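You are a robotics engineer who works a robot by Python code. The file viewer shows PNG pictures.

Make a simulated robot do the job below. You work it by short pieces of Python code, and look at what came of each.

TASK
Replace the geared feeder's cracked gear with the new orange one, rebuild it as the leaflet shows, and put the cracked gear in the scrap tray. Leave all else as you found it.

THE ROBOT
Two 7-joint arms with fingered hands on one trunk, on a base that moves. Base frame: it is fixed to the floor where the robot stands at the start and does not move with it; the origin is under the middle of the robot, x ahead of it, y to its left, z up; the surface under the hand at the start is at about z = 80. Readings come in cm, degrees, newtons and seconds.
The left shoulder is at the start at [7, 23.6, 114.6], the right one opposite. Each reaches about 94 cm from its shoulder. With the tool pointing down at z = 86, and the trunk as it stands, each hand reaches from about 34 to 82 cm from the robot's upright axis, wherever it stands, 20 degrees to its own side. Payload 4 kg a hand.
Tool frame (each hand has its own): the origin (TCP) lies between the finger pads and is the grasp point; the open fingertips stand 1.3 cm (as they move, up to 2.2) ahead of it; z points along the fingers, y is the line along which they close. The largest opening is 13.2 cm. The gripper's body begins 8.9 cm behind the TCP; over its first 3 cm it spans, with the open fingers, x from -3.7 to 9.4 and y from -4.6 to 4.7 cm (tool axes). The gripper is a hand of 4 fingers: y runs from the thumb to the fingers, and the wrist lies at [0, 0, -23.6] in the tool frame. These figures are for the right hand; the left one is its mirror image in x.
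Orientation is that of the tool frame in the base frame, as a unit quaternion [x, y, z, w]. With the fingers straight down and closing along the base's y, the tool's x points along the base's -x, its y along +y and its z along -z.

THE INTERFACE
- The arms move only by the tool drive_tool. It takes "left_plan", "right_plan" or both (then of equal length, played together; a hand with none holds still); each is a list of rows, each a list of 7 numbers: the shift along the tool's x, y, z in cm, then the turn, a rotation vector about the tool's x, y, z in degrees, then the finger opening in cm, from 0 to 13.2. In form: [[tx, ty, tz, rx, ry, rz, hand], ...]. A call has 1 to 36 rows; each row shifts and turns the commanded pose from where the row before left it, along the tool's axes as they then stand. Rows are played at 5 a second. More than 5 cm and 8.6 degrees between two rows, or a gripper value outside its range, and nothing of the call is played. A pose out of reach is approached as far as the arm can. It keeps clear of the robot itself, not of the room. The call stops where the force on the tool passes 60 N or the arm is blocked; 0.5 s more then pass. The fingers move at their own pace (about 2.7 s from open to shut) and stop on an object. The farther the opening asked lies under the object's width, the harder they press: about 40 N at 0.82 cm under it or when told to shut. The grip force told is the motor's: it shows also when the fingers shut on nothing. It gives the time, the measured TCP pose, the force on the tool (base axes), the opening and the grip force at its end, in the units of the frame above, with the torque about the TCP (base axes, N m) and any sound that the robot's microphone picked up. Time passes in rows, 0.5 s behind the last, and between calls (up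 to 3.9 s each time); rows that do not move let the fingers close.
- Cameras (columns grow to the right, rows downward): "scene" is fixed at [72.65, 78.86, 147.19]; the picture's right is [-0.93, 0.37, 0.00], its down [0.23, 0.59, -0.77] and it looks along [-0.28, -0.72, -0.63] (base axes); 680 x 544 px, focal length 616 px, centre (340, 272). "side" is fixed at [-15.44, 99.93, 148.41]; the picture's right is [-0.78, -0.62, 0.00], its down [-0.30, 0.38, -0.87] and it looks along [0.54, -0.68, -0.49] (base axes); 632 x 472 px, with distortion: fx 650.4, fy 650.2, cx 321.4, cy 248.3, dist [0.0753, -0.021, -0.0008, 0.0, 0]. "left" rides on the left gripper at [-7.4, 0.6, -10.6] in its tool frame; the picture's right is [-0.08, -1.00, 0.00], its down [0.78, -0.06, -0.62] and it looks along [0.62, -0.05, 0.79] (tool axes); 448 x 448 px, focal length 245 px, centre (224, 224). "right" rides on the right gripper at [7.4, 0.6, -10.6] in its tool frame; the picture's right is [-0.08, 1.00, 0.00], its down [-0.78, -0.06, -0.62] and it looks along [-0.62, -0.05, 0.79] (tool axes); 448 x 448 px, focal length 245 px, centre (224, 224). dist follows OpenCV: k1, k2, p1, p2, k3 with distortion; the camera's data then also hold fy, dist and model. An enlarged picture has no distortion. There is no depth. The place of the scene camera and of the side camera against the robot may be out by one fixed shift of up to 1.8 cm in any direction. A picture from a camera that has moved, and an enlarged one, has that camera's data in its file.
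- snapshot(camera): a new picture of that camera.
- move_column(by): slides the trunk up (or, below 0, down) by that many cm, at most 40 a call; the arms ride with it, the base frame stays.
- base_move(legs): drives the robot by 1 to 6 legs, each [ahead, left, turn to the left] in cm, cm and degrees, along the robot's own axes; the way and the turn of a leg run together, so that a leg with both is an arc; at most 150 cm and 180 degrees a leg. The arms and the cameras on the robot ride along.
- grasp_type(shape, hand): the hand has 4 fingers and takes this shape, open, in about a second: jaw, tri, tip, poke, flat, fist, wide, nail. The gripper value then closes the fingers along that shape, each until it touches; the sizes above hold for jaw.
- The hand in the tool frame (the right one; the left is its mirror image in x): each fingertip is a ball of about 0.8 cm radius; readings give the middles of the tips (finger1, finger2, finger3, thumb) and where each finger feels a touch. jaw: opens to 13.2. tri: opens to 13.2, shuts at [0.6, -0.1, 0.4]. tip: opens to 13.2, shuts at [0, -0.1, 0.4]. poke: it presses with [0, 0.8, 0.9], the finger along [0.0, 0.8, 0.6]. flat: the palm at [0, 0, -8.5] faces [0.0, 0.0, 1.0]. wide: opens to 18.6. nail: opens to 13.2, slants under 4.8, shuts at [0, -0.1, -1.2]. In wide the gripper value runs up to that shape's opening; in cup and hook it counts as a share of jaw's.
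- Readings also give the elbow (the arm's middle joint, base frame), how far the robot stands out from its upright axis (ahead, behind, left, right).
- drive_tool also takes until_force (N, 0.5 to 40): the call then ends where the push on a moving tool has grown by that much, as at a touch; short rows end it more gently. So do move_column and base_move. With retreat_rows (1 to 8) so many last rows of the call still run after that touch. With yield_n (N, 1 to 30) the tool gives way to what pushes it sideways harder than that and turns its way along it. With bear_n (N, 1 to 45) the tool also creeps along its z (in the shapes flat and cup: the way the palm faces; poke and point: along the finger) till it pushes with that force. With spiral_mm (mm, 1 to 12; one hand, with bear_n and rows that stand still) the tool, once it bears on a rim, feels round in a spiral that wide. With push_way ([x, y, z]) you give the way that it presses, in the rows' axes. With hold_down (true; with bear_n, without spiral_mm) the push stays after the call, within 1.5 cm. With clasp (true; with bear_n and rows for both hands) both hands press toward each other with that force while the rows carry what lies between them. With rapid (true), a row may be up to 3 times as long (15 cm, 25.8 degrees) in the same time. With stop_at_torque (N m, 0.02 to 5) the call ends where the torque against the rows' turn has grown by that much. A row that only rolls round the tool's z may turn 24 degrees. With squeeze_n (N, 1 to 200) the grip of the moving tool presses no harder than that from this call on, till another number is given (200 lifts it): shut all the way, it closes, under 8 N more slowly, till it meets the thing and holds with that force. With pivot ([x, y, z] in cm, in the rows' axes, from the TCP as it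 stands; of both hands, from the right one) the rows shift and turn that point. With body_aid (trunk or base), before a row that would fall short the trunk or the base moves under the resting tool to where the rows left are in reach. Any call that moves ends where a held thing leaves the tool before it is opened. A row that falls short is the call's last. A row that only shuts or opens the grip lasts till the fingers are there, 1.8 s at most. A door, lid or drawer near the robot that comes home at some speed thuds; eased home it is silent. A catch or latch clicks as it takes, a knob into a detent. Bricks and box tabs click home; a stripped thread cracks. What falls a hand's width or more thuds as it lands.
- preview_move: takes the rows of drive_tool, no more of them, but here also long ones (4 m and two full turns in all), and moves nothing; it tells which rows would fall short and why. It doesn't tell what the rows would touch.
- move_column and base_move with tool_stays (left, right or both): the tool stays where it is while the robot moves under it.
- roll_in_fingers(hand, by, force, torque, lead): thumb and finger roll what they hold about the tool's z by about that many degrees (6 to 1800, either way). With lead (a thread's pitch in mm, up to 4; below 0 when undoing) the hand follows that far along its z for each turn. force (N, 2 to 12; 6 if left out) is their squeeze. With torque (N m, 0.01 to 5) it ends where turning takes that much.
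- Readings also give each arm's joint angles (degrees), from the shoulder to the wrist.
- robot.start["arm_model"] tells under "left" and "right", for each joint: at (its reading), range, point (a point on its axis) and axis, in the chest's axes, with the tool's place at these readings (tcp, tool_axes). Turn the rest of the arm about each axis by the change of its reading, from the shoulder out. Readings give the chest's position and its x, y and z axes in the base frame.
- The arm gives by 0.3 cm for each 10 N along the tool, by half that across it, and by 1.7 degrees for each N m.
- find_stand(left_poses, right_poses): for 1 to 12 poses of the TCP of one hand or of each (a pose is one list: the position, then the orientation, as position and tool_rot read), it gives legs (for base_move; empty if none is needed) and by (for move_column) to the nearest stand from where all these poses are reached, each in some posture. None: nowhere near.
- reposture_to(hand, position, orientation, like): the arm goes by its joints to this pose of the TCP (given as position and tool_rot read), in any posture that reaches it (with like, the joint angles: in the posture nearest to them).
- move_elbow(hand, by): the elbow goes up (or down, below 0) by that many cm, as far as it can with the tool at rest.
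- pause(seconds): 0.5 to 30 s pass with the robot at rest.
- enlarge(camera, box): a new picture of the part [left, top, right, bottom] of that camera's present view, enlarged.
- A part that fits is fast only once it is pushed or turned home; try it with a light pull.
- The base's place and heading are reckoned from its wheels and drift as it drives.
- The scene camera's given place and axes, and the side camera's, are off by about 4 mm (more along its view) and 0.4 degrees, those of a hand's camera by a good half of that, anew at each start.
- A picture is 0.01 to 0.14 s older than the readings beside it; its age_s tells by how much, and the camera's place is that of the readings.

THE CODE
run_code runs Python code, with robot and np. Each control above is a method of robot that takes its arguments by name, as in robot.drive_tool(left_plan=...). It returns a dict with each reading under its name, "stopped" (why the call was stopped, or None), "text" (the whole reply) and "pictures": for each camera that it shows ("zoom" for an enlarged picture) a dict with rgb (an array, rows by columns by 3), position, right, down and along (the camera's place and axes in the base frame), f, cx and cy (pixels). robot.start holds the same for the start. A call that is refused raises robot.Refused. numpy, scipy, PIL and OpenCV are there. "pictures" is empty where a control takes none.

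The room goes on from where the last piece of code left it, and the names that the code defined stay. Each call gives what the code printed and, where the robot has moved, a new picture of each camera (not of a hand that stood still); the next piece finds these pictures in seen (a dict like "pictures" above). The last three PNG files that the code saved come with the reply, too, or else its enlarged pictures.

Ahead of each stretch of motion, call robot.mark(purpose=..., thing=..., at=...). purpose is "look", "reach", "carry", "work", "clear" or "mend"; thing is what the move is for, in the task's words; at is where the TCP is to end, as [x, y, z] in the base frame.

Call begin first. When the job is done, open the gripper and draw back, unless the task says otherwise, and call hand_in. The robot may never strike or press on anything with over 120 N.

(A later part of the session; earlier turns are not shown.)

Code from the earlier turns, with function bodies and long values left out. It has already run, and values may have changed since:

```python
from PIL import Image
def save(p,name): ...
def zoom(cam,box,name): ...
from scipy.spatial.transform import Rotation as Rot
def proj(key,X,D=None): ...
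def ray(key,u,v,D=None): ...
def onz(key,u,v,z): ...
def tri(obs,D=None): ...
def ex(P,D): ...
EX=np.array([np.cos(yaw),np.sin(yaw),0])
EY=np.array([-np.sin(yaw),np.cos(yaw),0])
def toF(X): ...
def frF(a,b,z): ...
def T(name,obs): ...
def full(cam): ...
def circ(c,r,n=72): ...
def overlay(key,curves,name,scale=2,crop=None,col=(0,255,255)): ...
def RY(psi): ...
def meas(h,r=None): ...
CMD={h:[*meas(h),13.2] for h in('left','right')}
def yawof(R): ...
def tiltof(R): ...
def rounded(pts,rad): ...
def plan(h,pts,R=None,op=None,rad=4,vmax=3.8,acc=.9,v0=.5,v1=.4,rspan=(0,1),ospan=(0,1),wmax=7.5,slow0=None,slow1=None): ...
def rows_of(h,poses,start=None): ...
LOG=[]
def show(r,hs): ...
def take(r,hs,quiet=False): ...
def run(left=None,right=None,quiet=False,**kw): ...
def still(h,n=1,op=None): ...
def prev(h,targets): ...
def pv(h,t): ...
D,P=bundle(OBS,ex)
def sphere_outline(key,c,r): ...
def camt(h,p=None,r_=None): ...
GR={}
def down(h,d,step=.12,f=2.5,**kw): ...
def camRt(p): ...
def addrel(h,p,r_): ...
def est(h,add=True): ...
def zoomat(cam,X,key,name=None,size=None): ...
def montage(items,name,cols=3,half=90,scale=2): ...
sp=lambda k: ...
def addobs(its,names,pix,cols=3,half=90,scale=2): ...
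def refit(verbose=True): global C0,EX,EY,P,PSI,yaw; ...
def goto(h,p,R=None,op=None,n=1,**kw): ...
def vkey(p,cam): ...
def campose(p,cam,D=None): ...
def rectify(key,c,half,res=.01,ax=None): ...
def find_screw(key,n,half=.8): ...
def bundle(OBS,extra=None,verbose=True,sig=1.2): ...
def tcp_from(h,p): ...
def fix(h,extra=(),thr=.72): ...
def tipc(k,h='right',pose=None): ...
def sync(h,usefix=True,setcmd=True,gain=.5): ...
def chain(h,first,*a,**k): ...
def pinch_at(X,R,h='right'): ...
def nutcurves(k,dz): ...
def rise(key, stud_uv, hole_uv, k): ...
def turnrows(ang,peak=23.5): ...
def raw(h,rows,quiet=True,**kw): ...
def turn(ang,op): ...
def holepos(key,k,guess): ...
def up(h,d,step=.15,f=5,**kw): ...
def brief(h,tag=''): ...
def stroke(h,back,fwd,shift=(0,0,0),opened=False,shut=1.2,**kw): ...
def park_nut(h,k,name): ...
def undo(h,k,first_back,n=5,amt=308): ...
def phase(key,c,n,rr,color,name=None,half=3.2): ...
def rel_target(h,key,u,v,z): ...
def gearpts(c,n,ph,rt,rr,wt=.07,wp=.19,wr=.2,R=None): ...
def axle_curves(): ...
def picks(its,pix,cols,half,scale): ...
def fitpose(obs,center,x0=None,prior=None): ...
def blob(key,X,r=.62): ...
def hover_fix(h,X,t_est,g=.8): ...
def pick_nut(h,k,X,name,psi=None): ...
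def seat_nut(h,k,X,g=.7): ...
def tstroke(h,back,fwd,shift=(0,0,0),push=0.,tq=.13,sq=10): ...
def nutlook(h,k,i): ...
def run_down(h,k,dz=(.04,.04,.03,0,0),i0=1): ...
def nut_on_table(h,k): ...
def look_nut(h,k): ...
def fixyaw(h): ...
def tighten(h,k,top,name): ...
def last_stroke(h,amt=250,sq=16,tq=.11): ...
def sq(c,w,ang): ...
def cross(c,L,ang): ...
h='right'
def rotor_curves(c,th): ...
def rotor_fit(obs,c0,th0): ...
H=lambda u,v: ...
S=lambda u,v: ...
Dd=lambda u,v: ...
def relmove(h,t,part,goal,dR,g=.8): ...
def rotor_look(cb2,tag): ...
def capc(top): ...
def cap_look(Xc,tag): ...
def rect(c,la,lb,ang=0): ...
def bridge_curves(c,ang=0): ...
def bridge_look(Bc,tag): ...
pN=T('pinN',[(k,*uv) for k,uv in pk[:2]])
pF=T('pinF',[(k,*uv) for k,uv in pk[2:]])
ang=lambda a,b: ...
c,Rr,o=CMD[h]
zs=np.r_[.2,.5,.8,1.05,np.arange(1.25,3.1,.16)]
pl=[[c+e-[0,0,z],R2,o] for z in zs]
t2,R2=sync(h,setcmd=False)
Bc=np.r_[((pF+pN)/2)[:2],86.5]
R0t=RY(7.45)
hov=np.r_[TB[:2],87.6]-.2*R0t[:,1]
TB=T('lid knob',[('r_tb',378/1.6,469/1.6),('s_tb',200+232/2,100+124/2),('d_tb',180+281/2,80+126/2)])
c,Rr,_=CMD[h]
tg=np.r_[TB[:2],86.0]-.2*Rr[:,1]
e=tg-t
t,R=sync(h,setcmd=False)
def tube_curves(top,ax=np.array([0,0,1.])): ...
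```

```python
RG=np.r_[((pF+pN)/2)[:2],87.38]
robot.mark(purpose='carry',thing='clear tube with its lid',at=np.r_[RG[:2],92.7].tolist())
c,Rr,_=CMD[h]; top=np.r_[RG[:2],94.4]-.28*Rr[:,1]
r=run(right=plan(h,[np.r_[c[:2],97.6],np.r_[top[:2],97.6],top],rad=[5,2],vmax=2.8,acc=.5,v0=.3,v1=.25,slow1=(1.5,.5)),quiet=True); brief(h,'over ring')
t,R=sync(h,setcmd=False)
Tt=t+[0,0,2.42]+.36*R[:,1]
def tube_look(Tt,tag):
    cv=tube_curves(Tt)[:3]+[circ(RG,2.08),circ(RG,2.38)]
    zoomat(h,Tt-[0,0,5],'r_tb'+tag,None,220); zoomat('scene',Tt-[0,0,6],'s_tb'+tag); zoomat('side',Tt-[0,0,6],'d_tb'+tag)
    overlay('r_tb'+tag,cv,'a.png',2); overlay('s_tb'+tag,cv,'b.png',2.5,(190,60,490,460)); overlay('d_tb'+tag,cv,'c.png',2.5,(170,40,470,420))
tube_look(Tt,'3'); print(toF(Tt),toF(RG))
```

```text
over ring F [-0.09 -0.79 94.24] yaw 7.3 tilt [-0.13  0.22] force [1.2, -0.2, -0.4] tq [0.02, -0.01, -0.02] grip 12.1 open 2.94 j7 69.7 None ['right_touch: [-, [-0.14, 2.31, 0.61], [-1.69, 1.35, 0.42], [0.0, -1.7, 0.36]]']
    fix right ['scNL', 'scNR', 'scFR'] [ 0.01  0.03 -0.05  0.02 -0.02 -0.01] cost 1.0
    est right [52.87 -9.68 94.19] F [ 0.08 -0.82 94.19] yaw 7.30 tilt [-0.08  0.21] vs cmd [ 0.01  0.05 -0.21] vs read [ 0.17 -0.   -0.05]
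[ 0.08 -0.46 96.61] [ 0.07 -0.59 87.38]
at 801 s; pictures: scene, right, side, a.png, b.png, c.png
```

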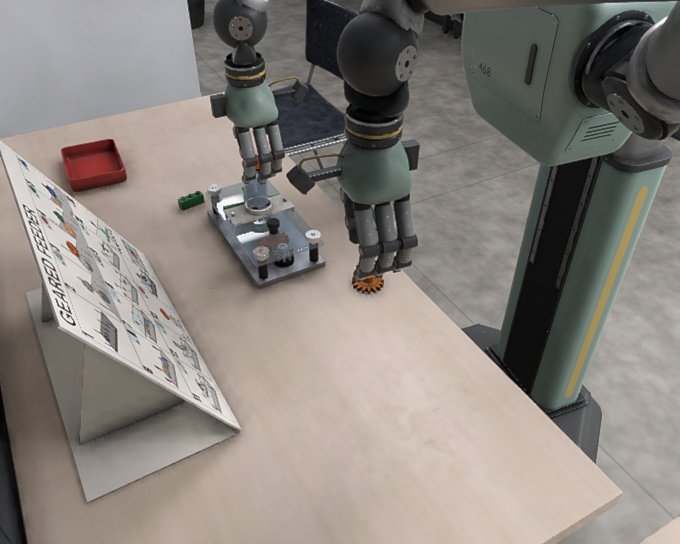

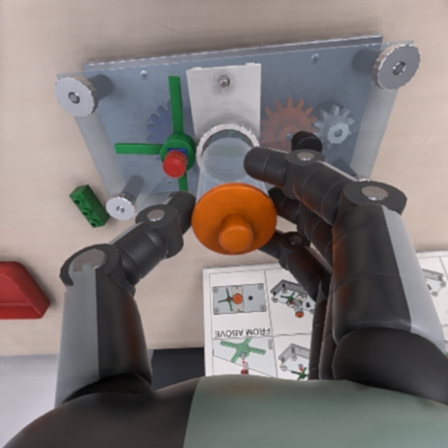

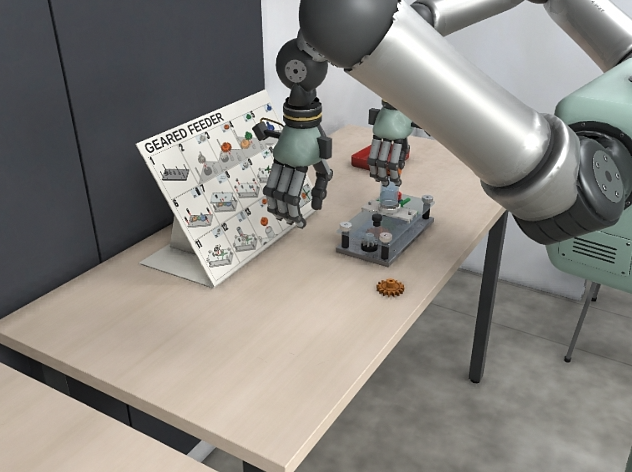

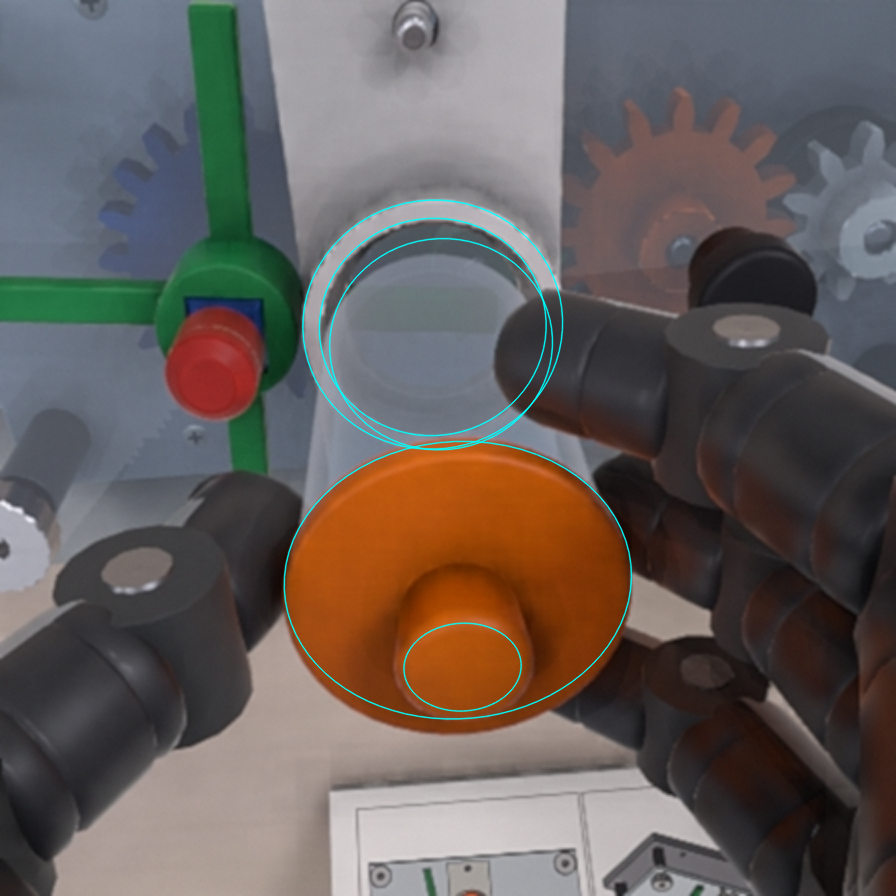

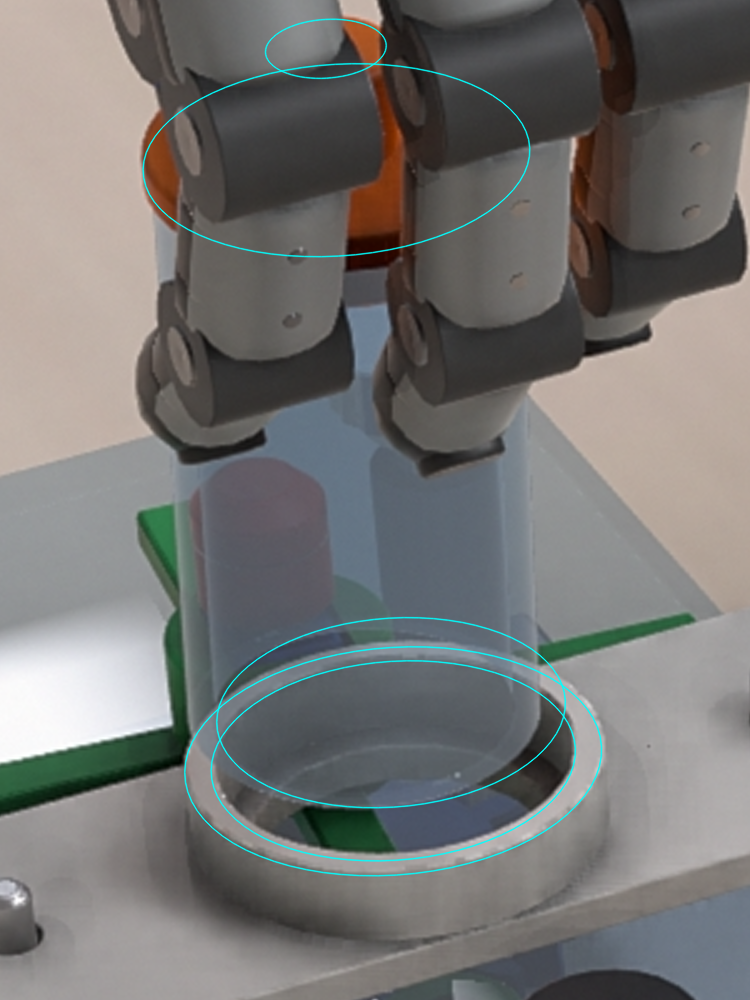

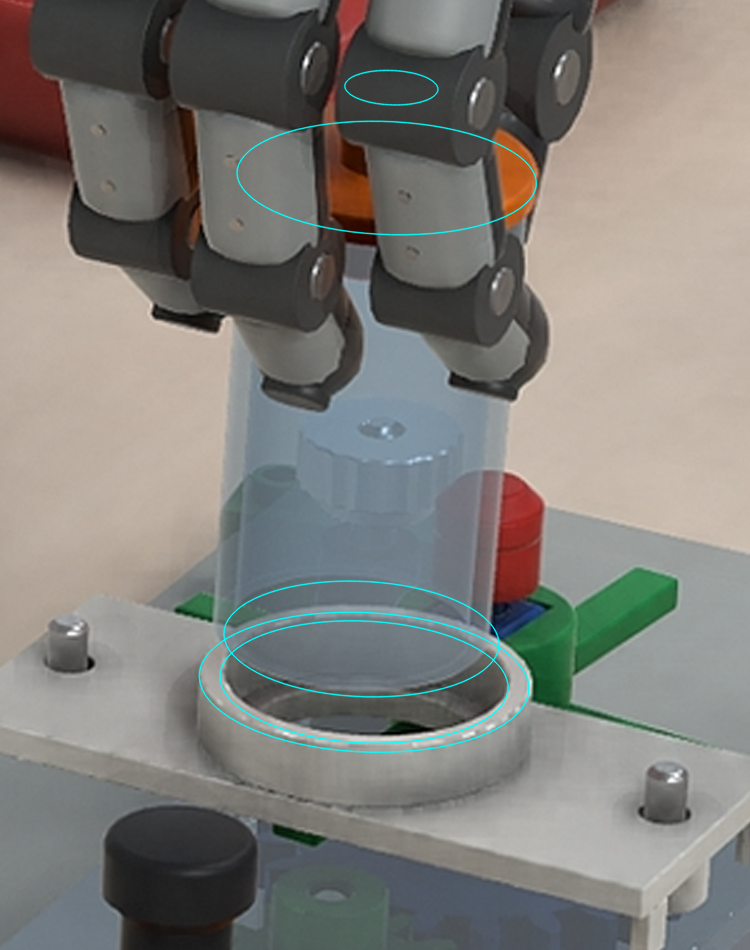

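```python
bot=Tt+[.266,-.161,-8.5]; tp=Tt+.05*EX+.02*EY
ax=(tp-bot)/np.linalg.norm(tp-bot); dR=Rot.from_rotvec(np.cross(ax,[0,0,1])).as_matrix(); print(np.degrees(np.cross(ax,[0,0,1])))
p2,R2=relmove(h,t,bot,np.r_[RG[:2],87.7],dR,.95)
r=run(right=goto(h,p2,R2,n=4),until_force=4,quiet=True); brief(h)
t2,R_=sync(h,setcmd=False); bot2=t2+R_@(R.T@(bot-t)); print(toF(bot2))
tube_look(np.r_[RG[:2],bot2[2]+8.5],'4')
```

```text
[ 1.26  1.48 -0.  ]
 F [ 0.01 -0.99 93.82] yaw 7.2 tilt [-1.33  1.06] force [-0.2, -1.1, -0.4] tq [0.0, 0.01, 0.02] grip 12.5 open 2.94 j7 68.8 None ['right_touch: [-, [-0.11, 2.32, 0.57], [-1.73, 1.36, 0.36], [-0.13, -1.64, 0.37]]']
    fix right ['scNL', 'scNR', 'scFR'] [ 0.   -0.1  -0.15 -0.12 -0.02  0.01] cost 6.0
    est right [52.99 -9.88 93.82] F [ 0.17 -1.03 93.82] yaw 7.23 tilt [-1.29  1.02] vs cmd [ 0.22 -0.04 -0.17] vs read [ 0.17 -0.02 -0.  ]
[ 0.3  -0.77 87.74]
at 802 s; pictures: scene, right, side, a.png, b.png, c.png
```

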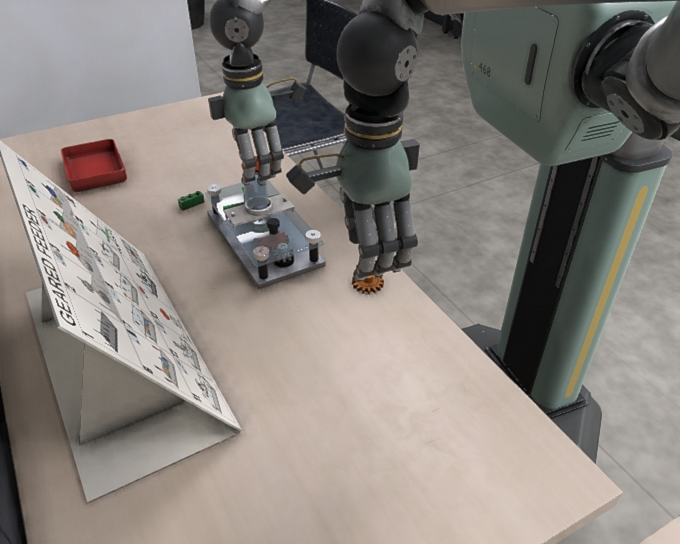

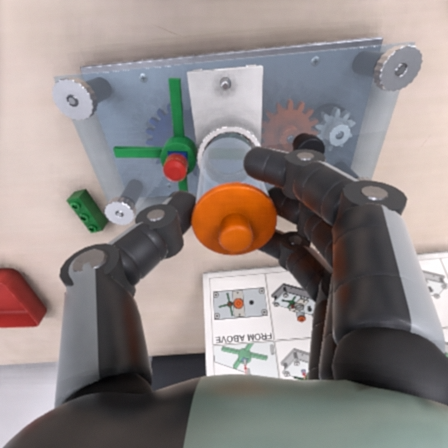

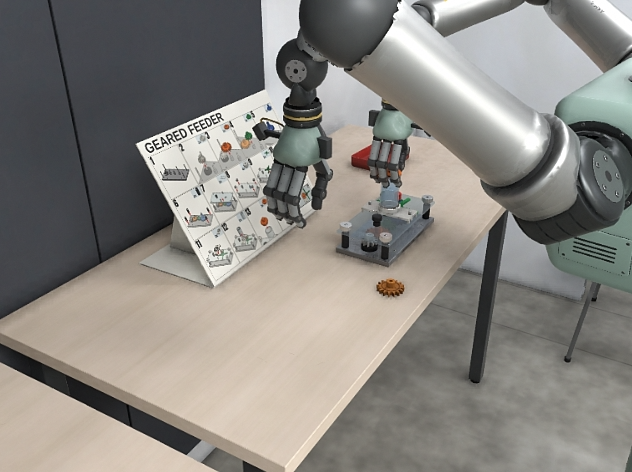

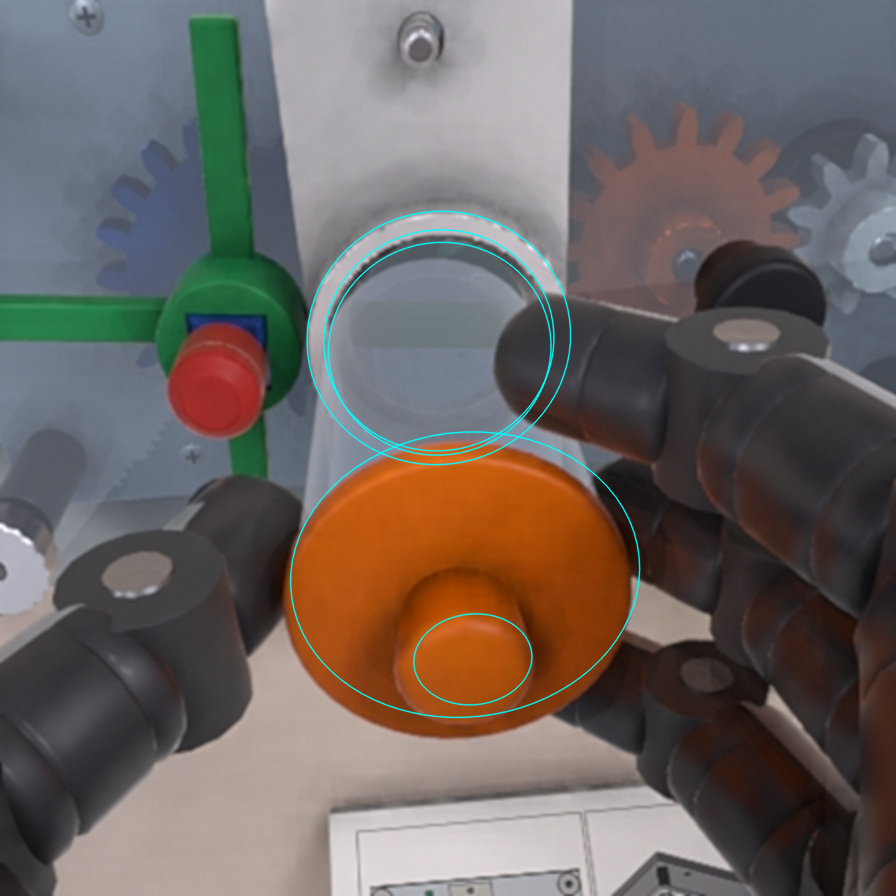

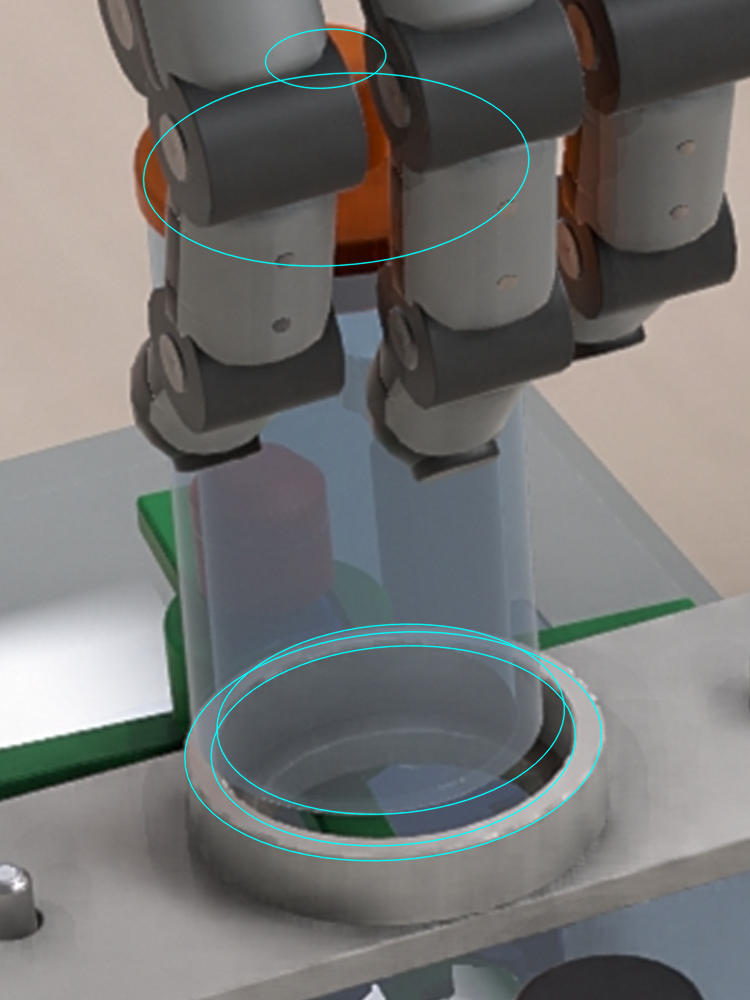

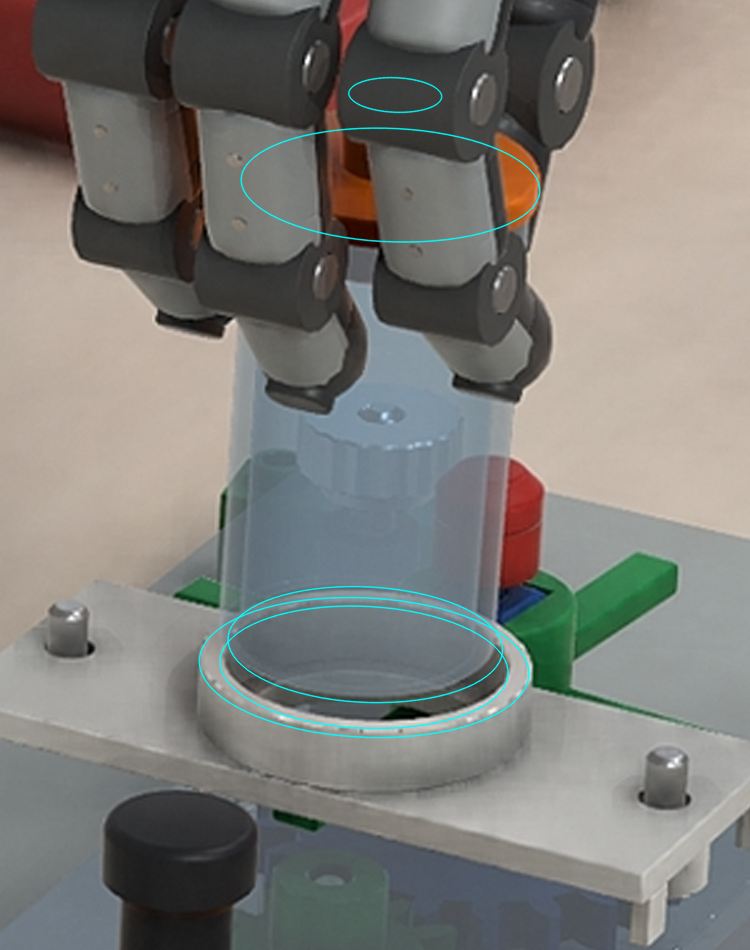

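```python
c,Rr,o=CMD[h]; e=np.array([-.22,.11,0])
pl=[[c+e*f-[0,0,z],Rr,o] for f,z in [(.5,0),(1,.03),(1,.1)]+[(1,z) for z in np.arange(.2,1.65,.13)]]
r=run(right=pl,until_force=5,yield_n=1.5,quiet=True); brief(h,'in')
t2,R_=sync(h,setcmd=False); bot2=t2+R_@(R.T@(bot-t)); print(toF(bot2))
tube_look(np.r_[RG[:2],86.45+8.5],'5')
```

```text
fix right ['scNL', 'scNR', 'scFR'] [-0.05 -0.03 -0.04 -0.04  0.03 -0.02] cost 1.1
    est right [52.61 -9.75 93.52] F [-0.19 -0.85 93.52] yaw 7.25 tilt [-1.34  1.12] vs cmd [ 0.07 -0.02  1.17] vs read [ 0.26 -0.01 -0.11]
in F [-0.44 -0.81 93.63] yaw 7.2 tilt [-1.33  1.06] force [0.3, 0.1, 1.3] tq [0.0, -0.01, 0.0] grip 12.5 open 2.93 j7 69.3 stopped in row 8 (right hand): the force on the tool changed by as much as was asked; the commanded pose now lies on the row's line, as far along as the tool got ['right_touch: [-, [-0.07, 2.53, 0.52], [-1.78, 1.56, 0.38], [-0.05, -1.5, 0.3]]']
    fix right ['scNL', 'scNR', 'scFR'] [-0.05 -0.03 -0.05 -0.04  0.02 -0.02] cost 1.3
    est right [52.61 -9.75 93.52] F [-0.19 -0.85 93.52] yaw 7.24 tilt [-1.34  1.12] vs cmd [-0. -0. -0.] vs read [ 0.26 -0.01 -0.11]
[-0.06 -0.57 87.44]
at 804 s; pictures: scene, right, side, a.png, b.png, c.png
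```

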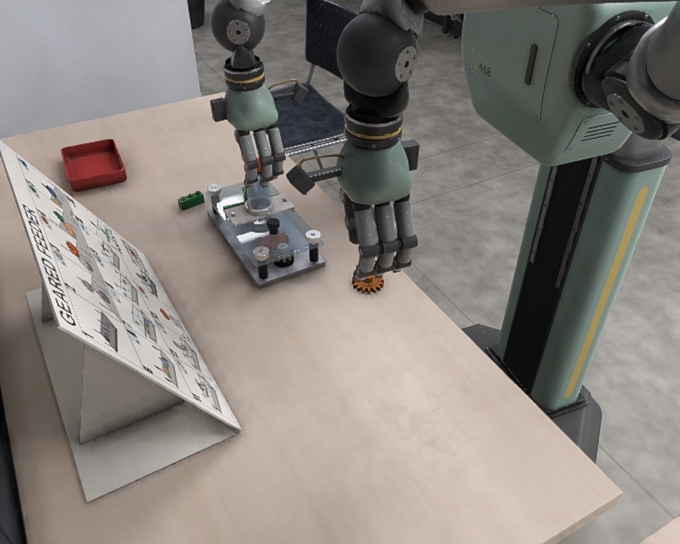

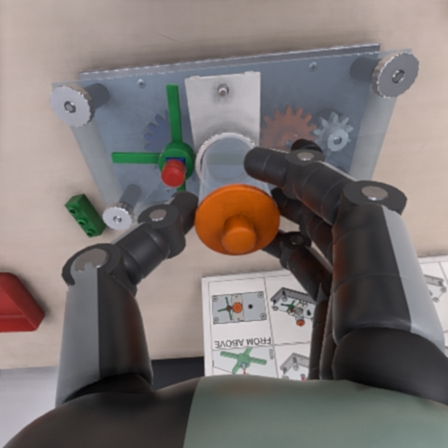

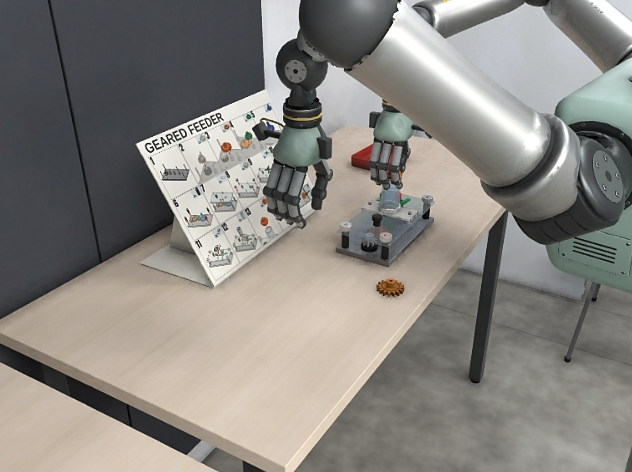

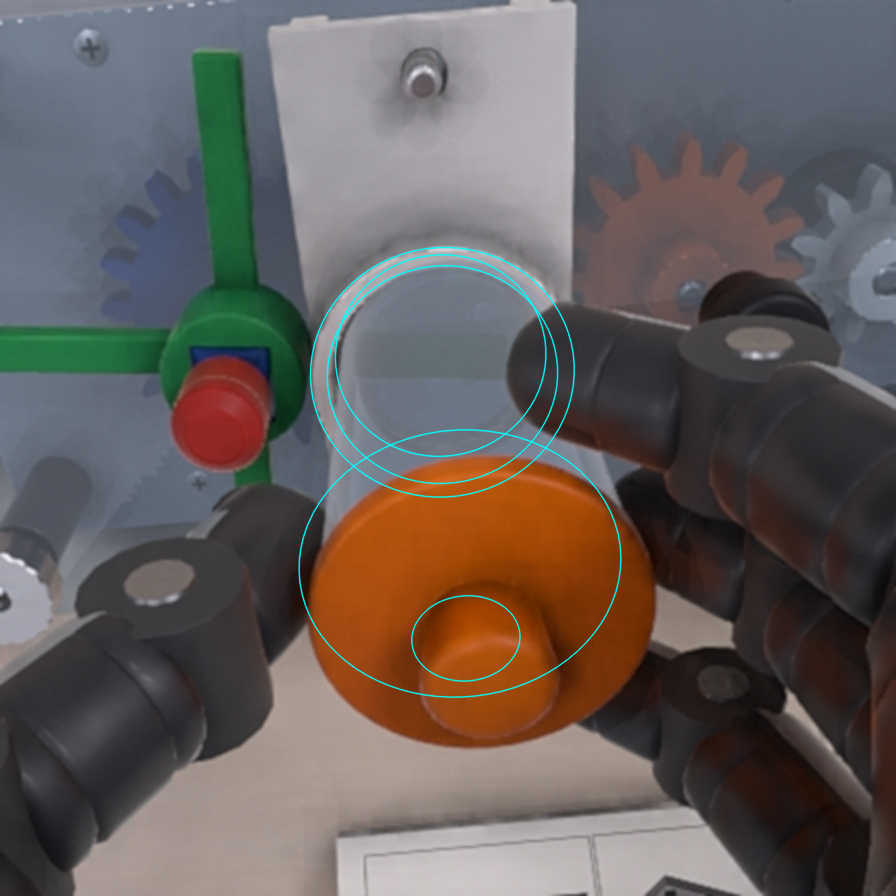

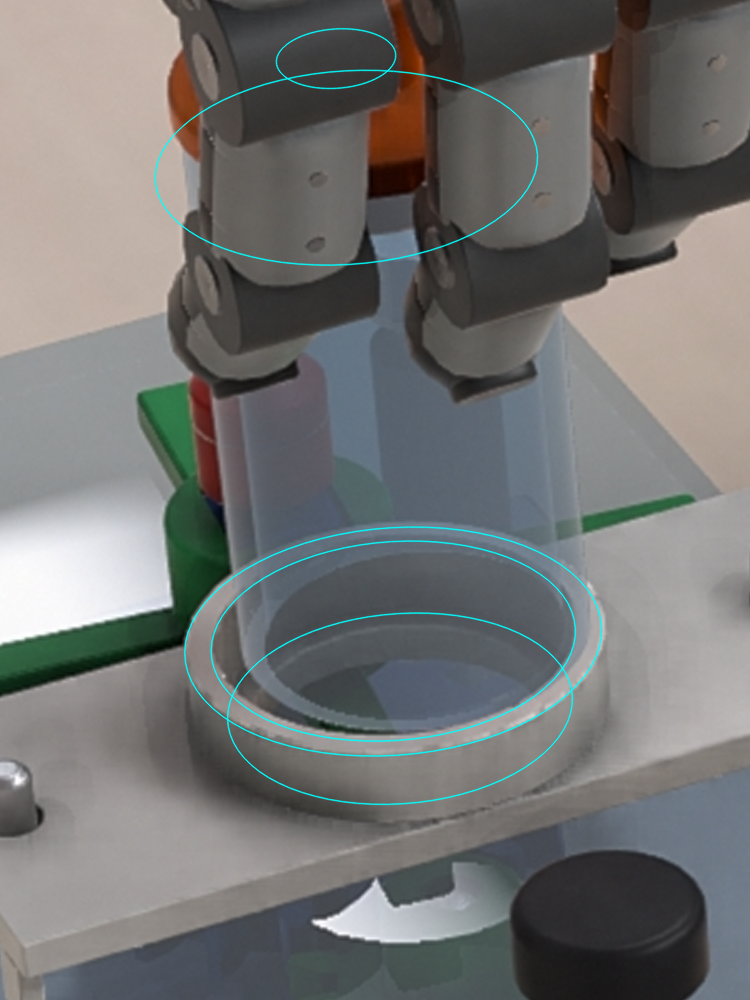

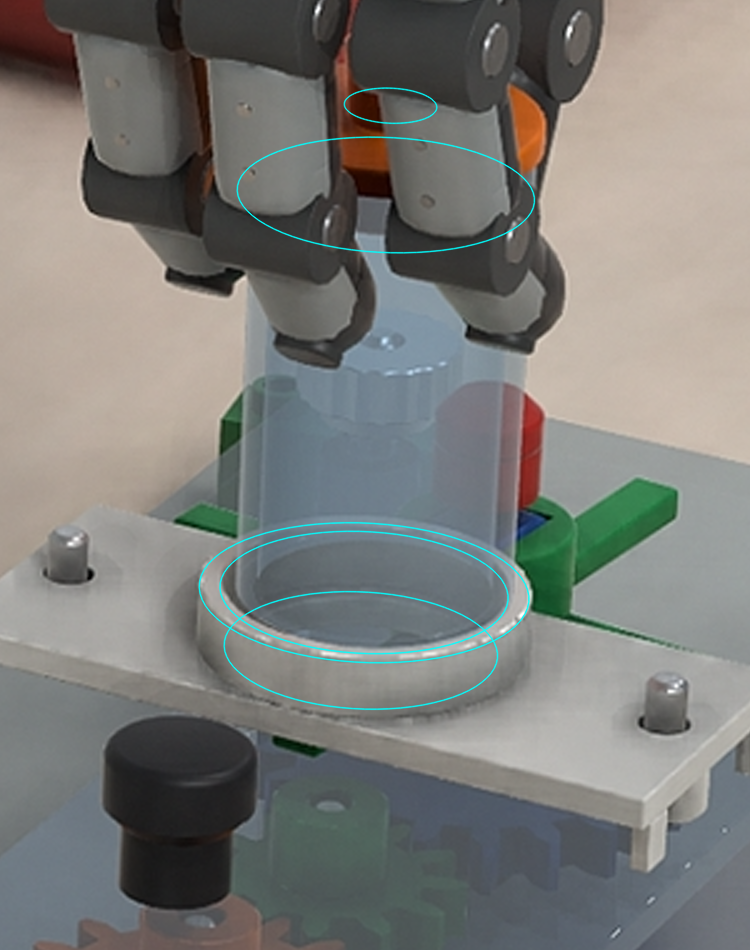

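```python
robot.mark(purpose='mend',thing='clear tube with its lid',at=np.r_[RG[:2],93.7].tolist())
c,Rr,o=CMD[h]; e=np.array([.2,-.05,0])
r=run(right=[[c+e*f+[0,0,z],Rr,o] for f,z in [(.2,.15),(.7,.3),(1,.3),(1,.2)]],quiet=True); brief(h)
t2,R_=sync(h,setcmd=False); bot2=t2+R_@(R.T@(bot-t)); print(toF(bot2))
tube_look(np.r_[RG[:2],bot2[2]+8.5],'6')
```

```text
F [-0.12 -1.   93.79] yaw 7.2 tilt [-1.33  1.06] force [-0.1, 0.5, -0.3] tq [-0.03, 0.03, -0.03] grip 11.9 open 2.93 j7 68.8 None ['right_touch: [-, [-0.11, 2.48, 0.58], [-1.79, 1.55, 0.42], [-0.05, -1.42, 0.29]]']
    fix right ['scNL', 'scNR', 'scFR'] [-0.04 -0.09 -0.01 -0.11 -0.    0.11] cost 2.9
    est right [52.8  -9.77 93.75] F [-0.   -0.9  93.75] yaw 7.19 tilt [-1.36  1.1 ] vs cmd [-0.02  0.03  0.03] vs read [ 0.1   0.12 -0.04]
[ 0.12 -0.62 87.68]
at 805 s; pictures: scene, side, a.png, b.png, c.png
```

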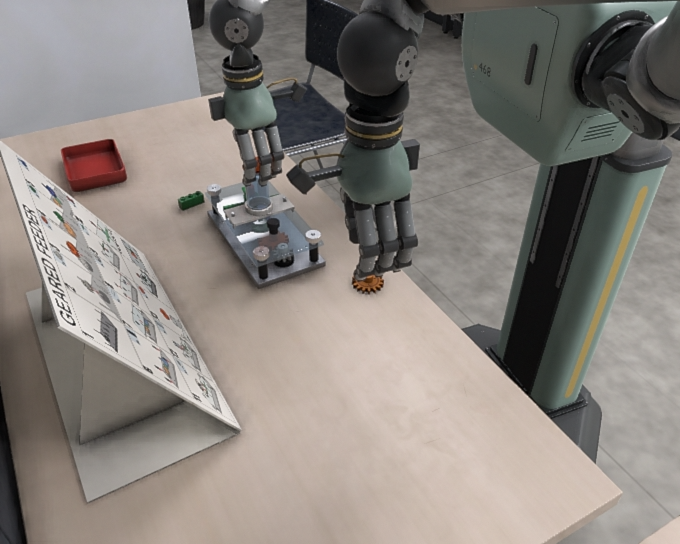

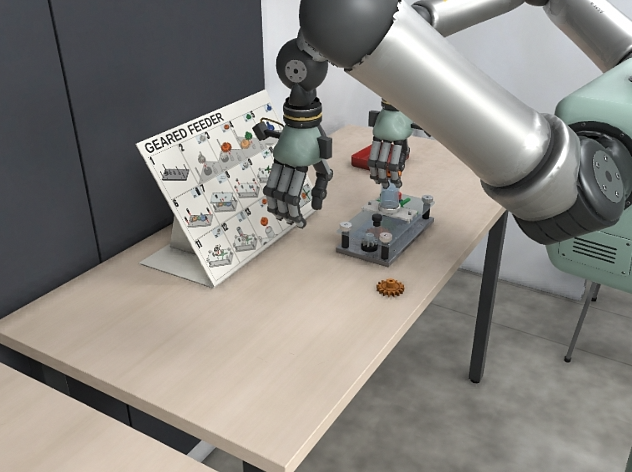

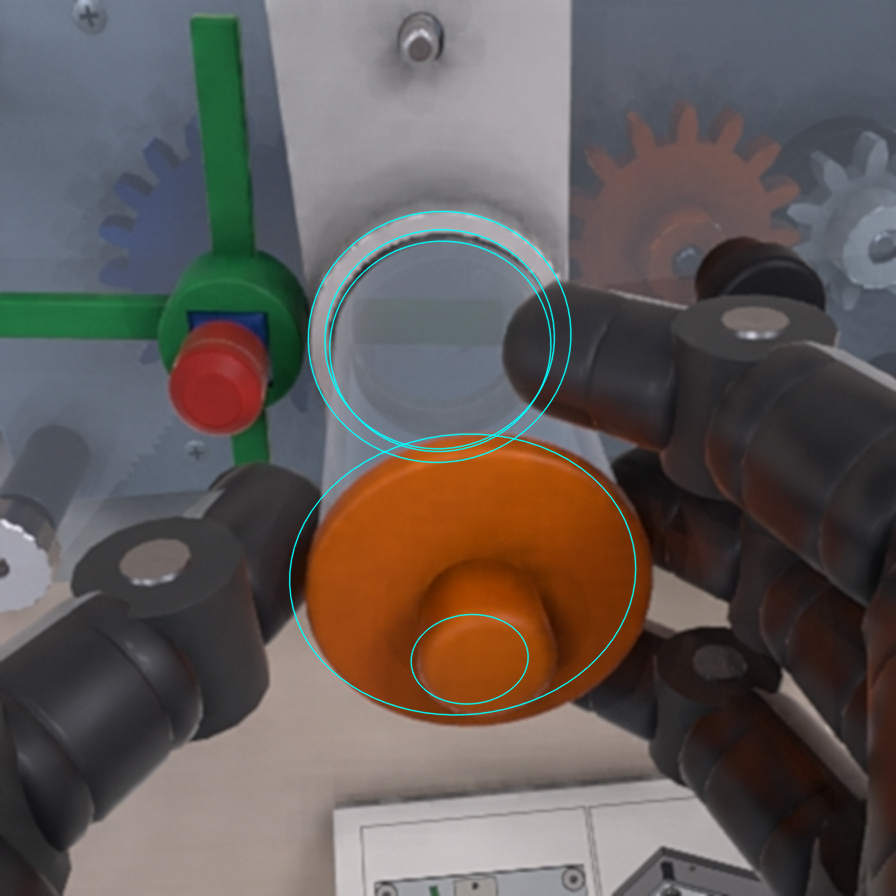

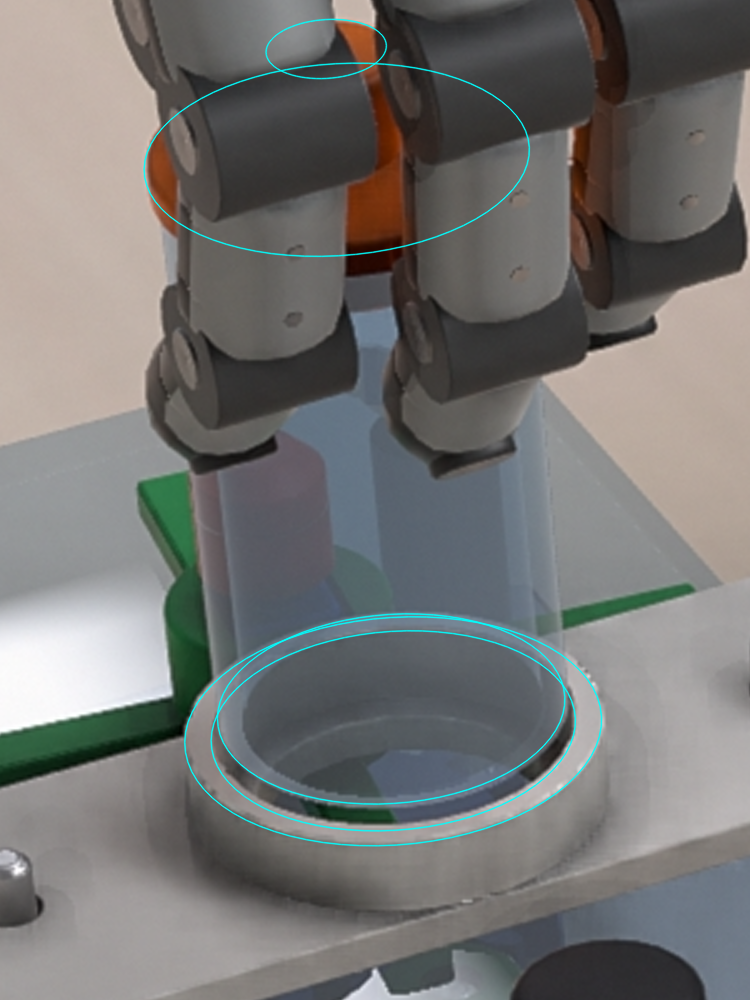

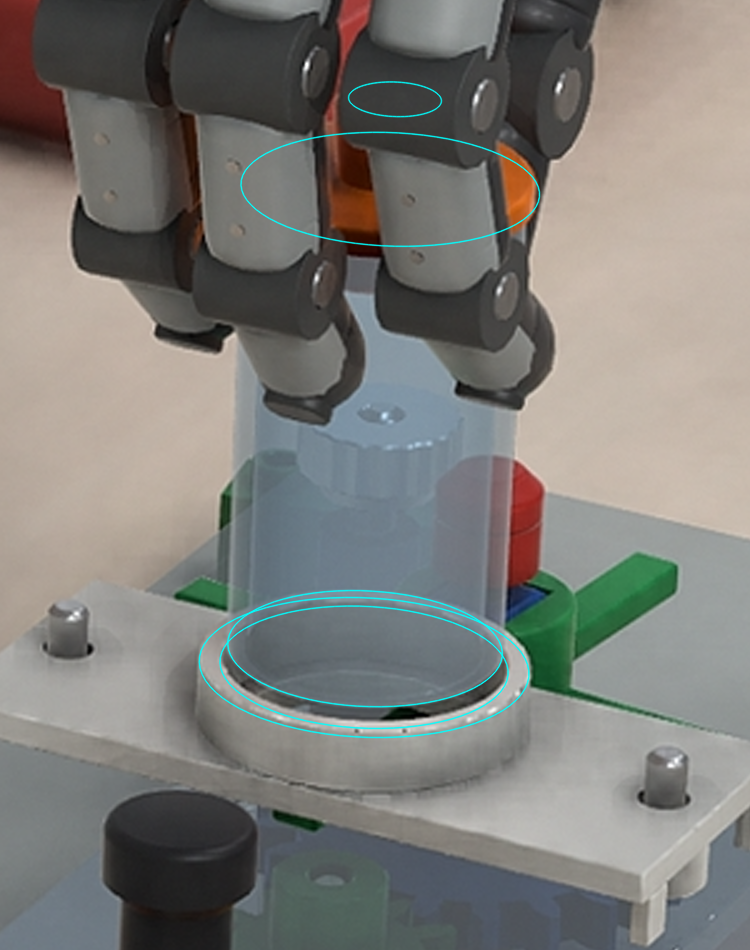

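```python
robot.mark(purpose='carry',thing='clear tube with its lid',at=np.r_[RG[:2],92.5].tolist())
r=down(h,1.55,.13,5,yield_n=1.5,quiet=True); brief(h,'in')
t2,R_=sync(h,setcmd=False); bot2=t2+R_@(R.T@(bot-t)); print(toF(bot2))
tube_look(np.r_[RG[:2],86.45+8.5],'7')
```

```text
fix right ['scNL', 'scNR', 'scFR'] [-0.03 -0.08 -0.01 -0.08  0.    0.06] cost 1.6
    est right [52.8  -9.8  92.52] F [-0.01 -0.92 92.52] yaw 7.25 tilt [-1.28  1.19] vs cmd [-0.01  0.    0.35] vs read [ 0.17  0.01 -0.06]
in F [-0.18 -0.91 92.58] yaw 7.2 tilt [-1.33  1.06] force [-0.5, -0.3, 1.4] tq [0.02, 0.01, 0.03] grip 12.4 open 2.93 j7 69.2 stopped in row 12 (right hand): the force on the tool changed by as much as was asked; the commanded pose now lies on the row's line, as far along as the tool got ['right_touch: [-, [-0.15, 2.49, 0.6], [-1.8, 1.6, 0.43], [-0.09, -1.53, 0.26]]']
    fix right ['scNL', 'scNR', 'scFR'] [-0.03 -0.08 -0.02 -0.08  0.    0.05] cost 1.4
    est right [52.8  -9.8  92.52] F [-0.01 -0.93 92.52] yaw 7.24 tilt [-1.28  1.19] vs cmd [ 0. -0. -0.] vs read [ 0.17  0.01 -0.06]
[ 0.13 -0.64 86.44]
at 808 s; pictures: scene, right, side, a.png, b.png, c.png
```

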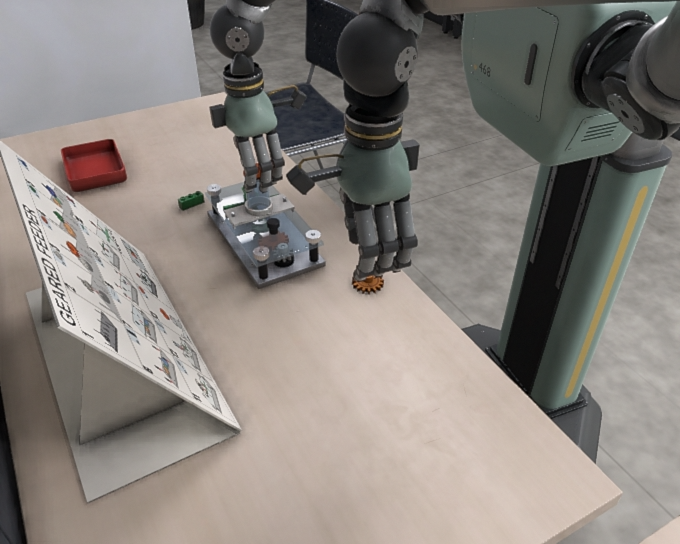

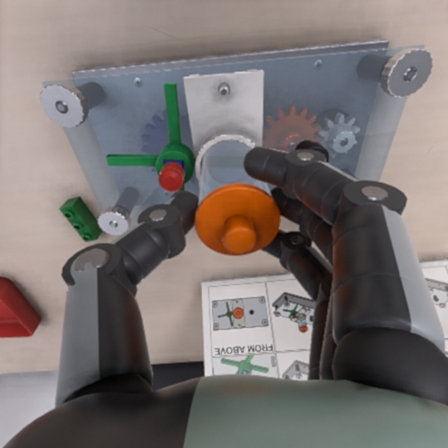

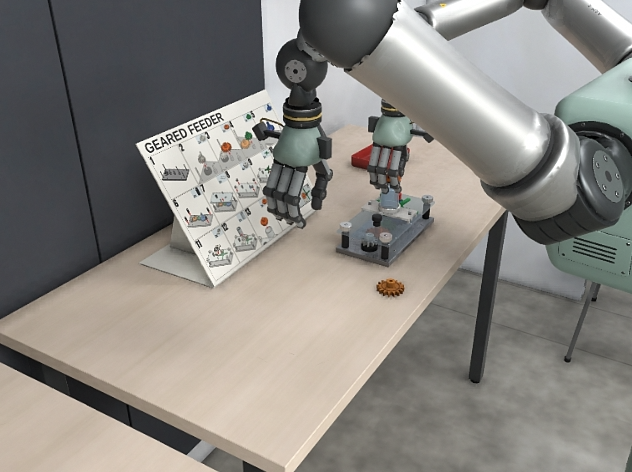

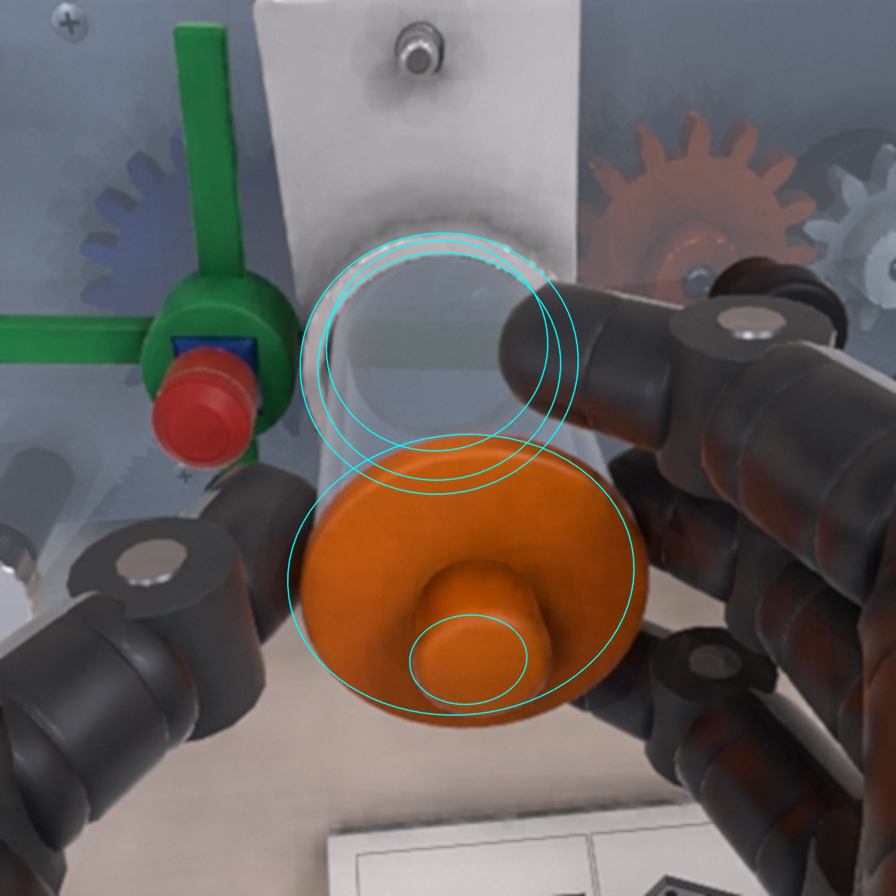

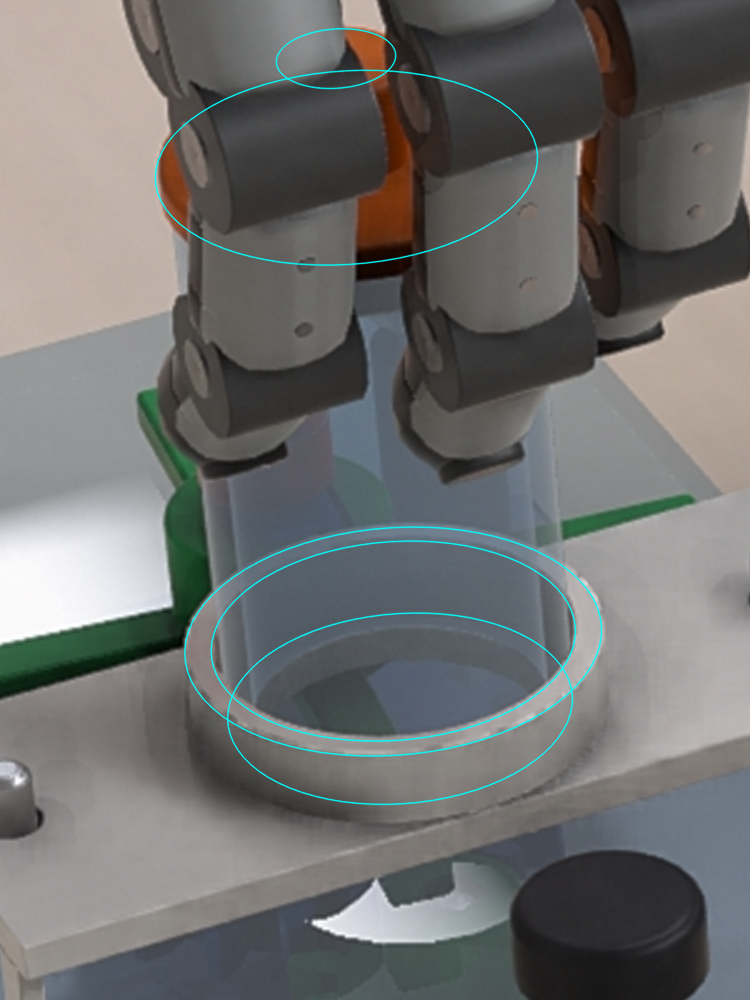

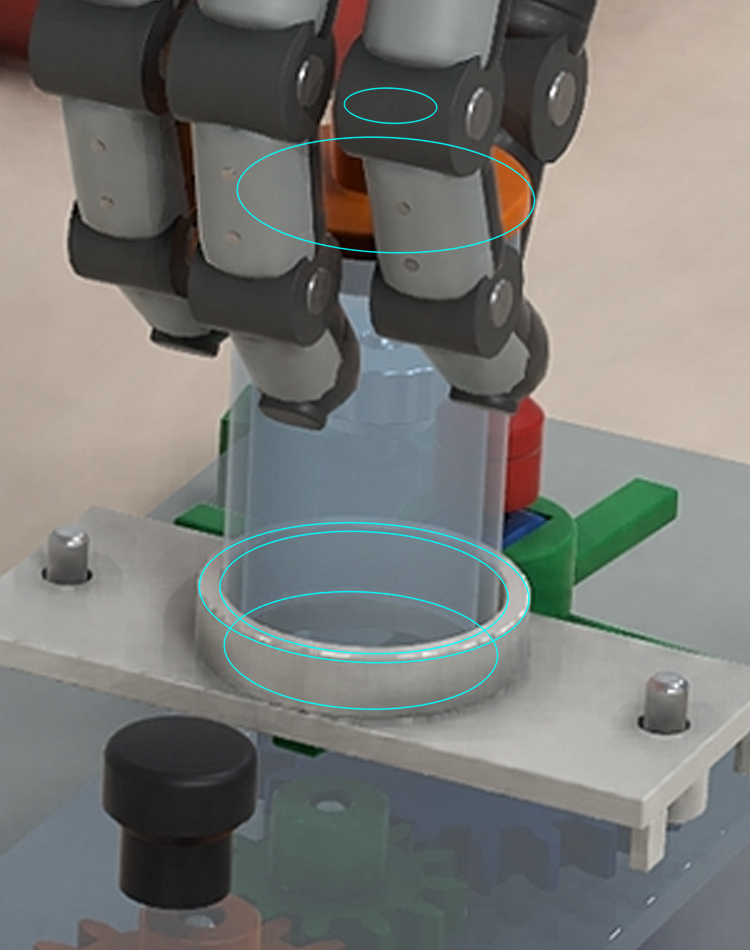

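```python
OG=np.r_[GR['old_down'][0][:2],81.97]
zoomat('scene',OG,'s_og'); zoomat('side',OG,'d_og')
gc=lambda X:[circ(X,.85),circ(X,.33),circ(np.r_[X[:2],80.7],2.6)]
overlay('s_og',gc(OG),'a.png',2,(190,150,490,440)); overlay('d_og',gc(OG),'b.png',2,(166,120,466,400))
Image.fromarray(np.hstack([np.asarray(Image.open('a.png'))[:560],np.asarray(Image.open('b.png'))[:560]])).save('a.png')
TR=np.array([78.3,-45,83.]); zoomat('scene',TR,'s_tr')
cor=np.array([[72.5,-38,83],[73.4,-52.3,83],[84,-52,83],[83.3,-37.3,83],[72.5,-38,83]])
overlay('s_tr',[cor,circ([77.5,-44,80.3],2.6)],'b.png',1.5)
def tilted(psi,az,ang):
    d=np.array([np.cos(np.radians(az)),np.sin(np.radians(az)),0]); return Rot.from_rotvec(np.radians(ang)*np.cross([0,0,-1.],d)).as_matrix()@RY(psi)
c=CMD[h][0]; R7=RY(7.3)
base=[(np.r_[c[:2],99.],R7),(np.r_[OG[:2],97],R7),(np.r_[OG[:2],82.2],R7)]
print(pv(h,base))
for ang in (8,12,16,20):
    Rt=tilted(0,-10,ang)
    print(ang,Rt[:,2].round(2),pv(h,base+[(np.r_[OG[:2],100],R7),(np.array([58,-17,100.]),R7),(np.array([75,-42,92.]),Rt),(np.array([77.6,-44,82.8]),Rt)]))
```

```text
every row is in reach
8 [ 0.14 -0.02 -0.99] right hand would fall short: row 6, 7 (row 6: joint 3 at its end (1 is at the shoulder); short by 1.7 cm and 0.0 degrees; another posture of the arm reaches the last pose
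12 [ 0.2  -0.04 -0.98] right hand would fall short: row 7 (row 7: joint 3 at its end (1 is at the shoulder); short by 2.4 cm and 0.0 degrees; another posture of the arm reaches the last pose; w
16 [ 0.27 -0.05 -0.96] every row is in reach
20 [ 0.34 -0.06 -0.94] every row is in reach
at 808 s; pictures: scene, side, a.png, b.png
```

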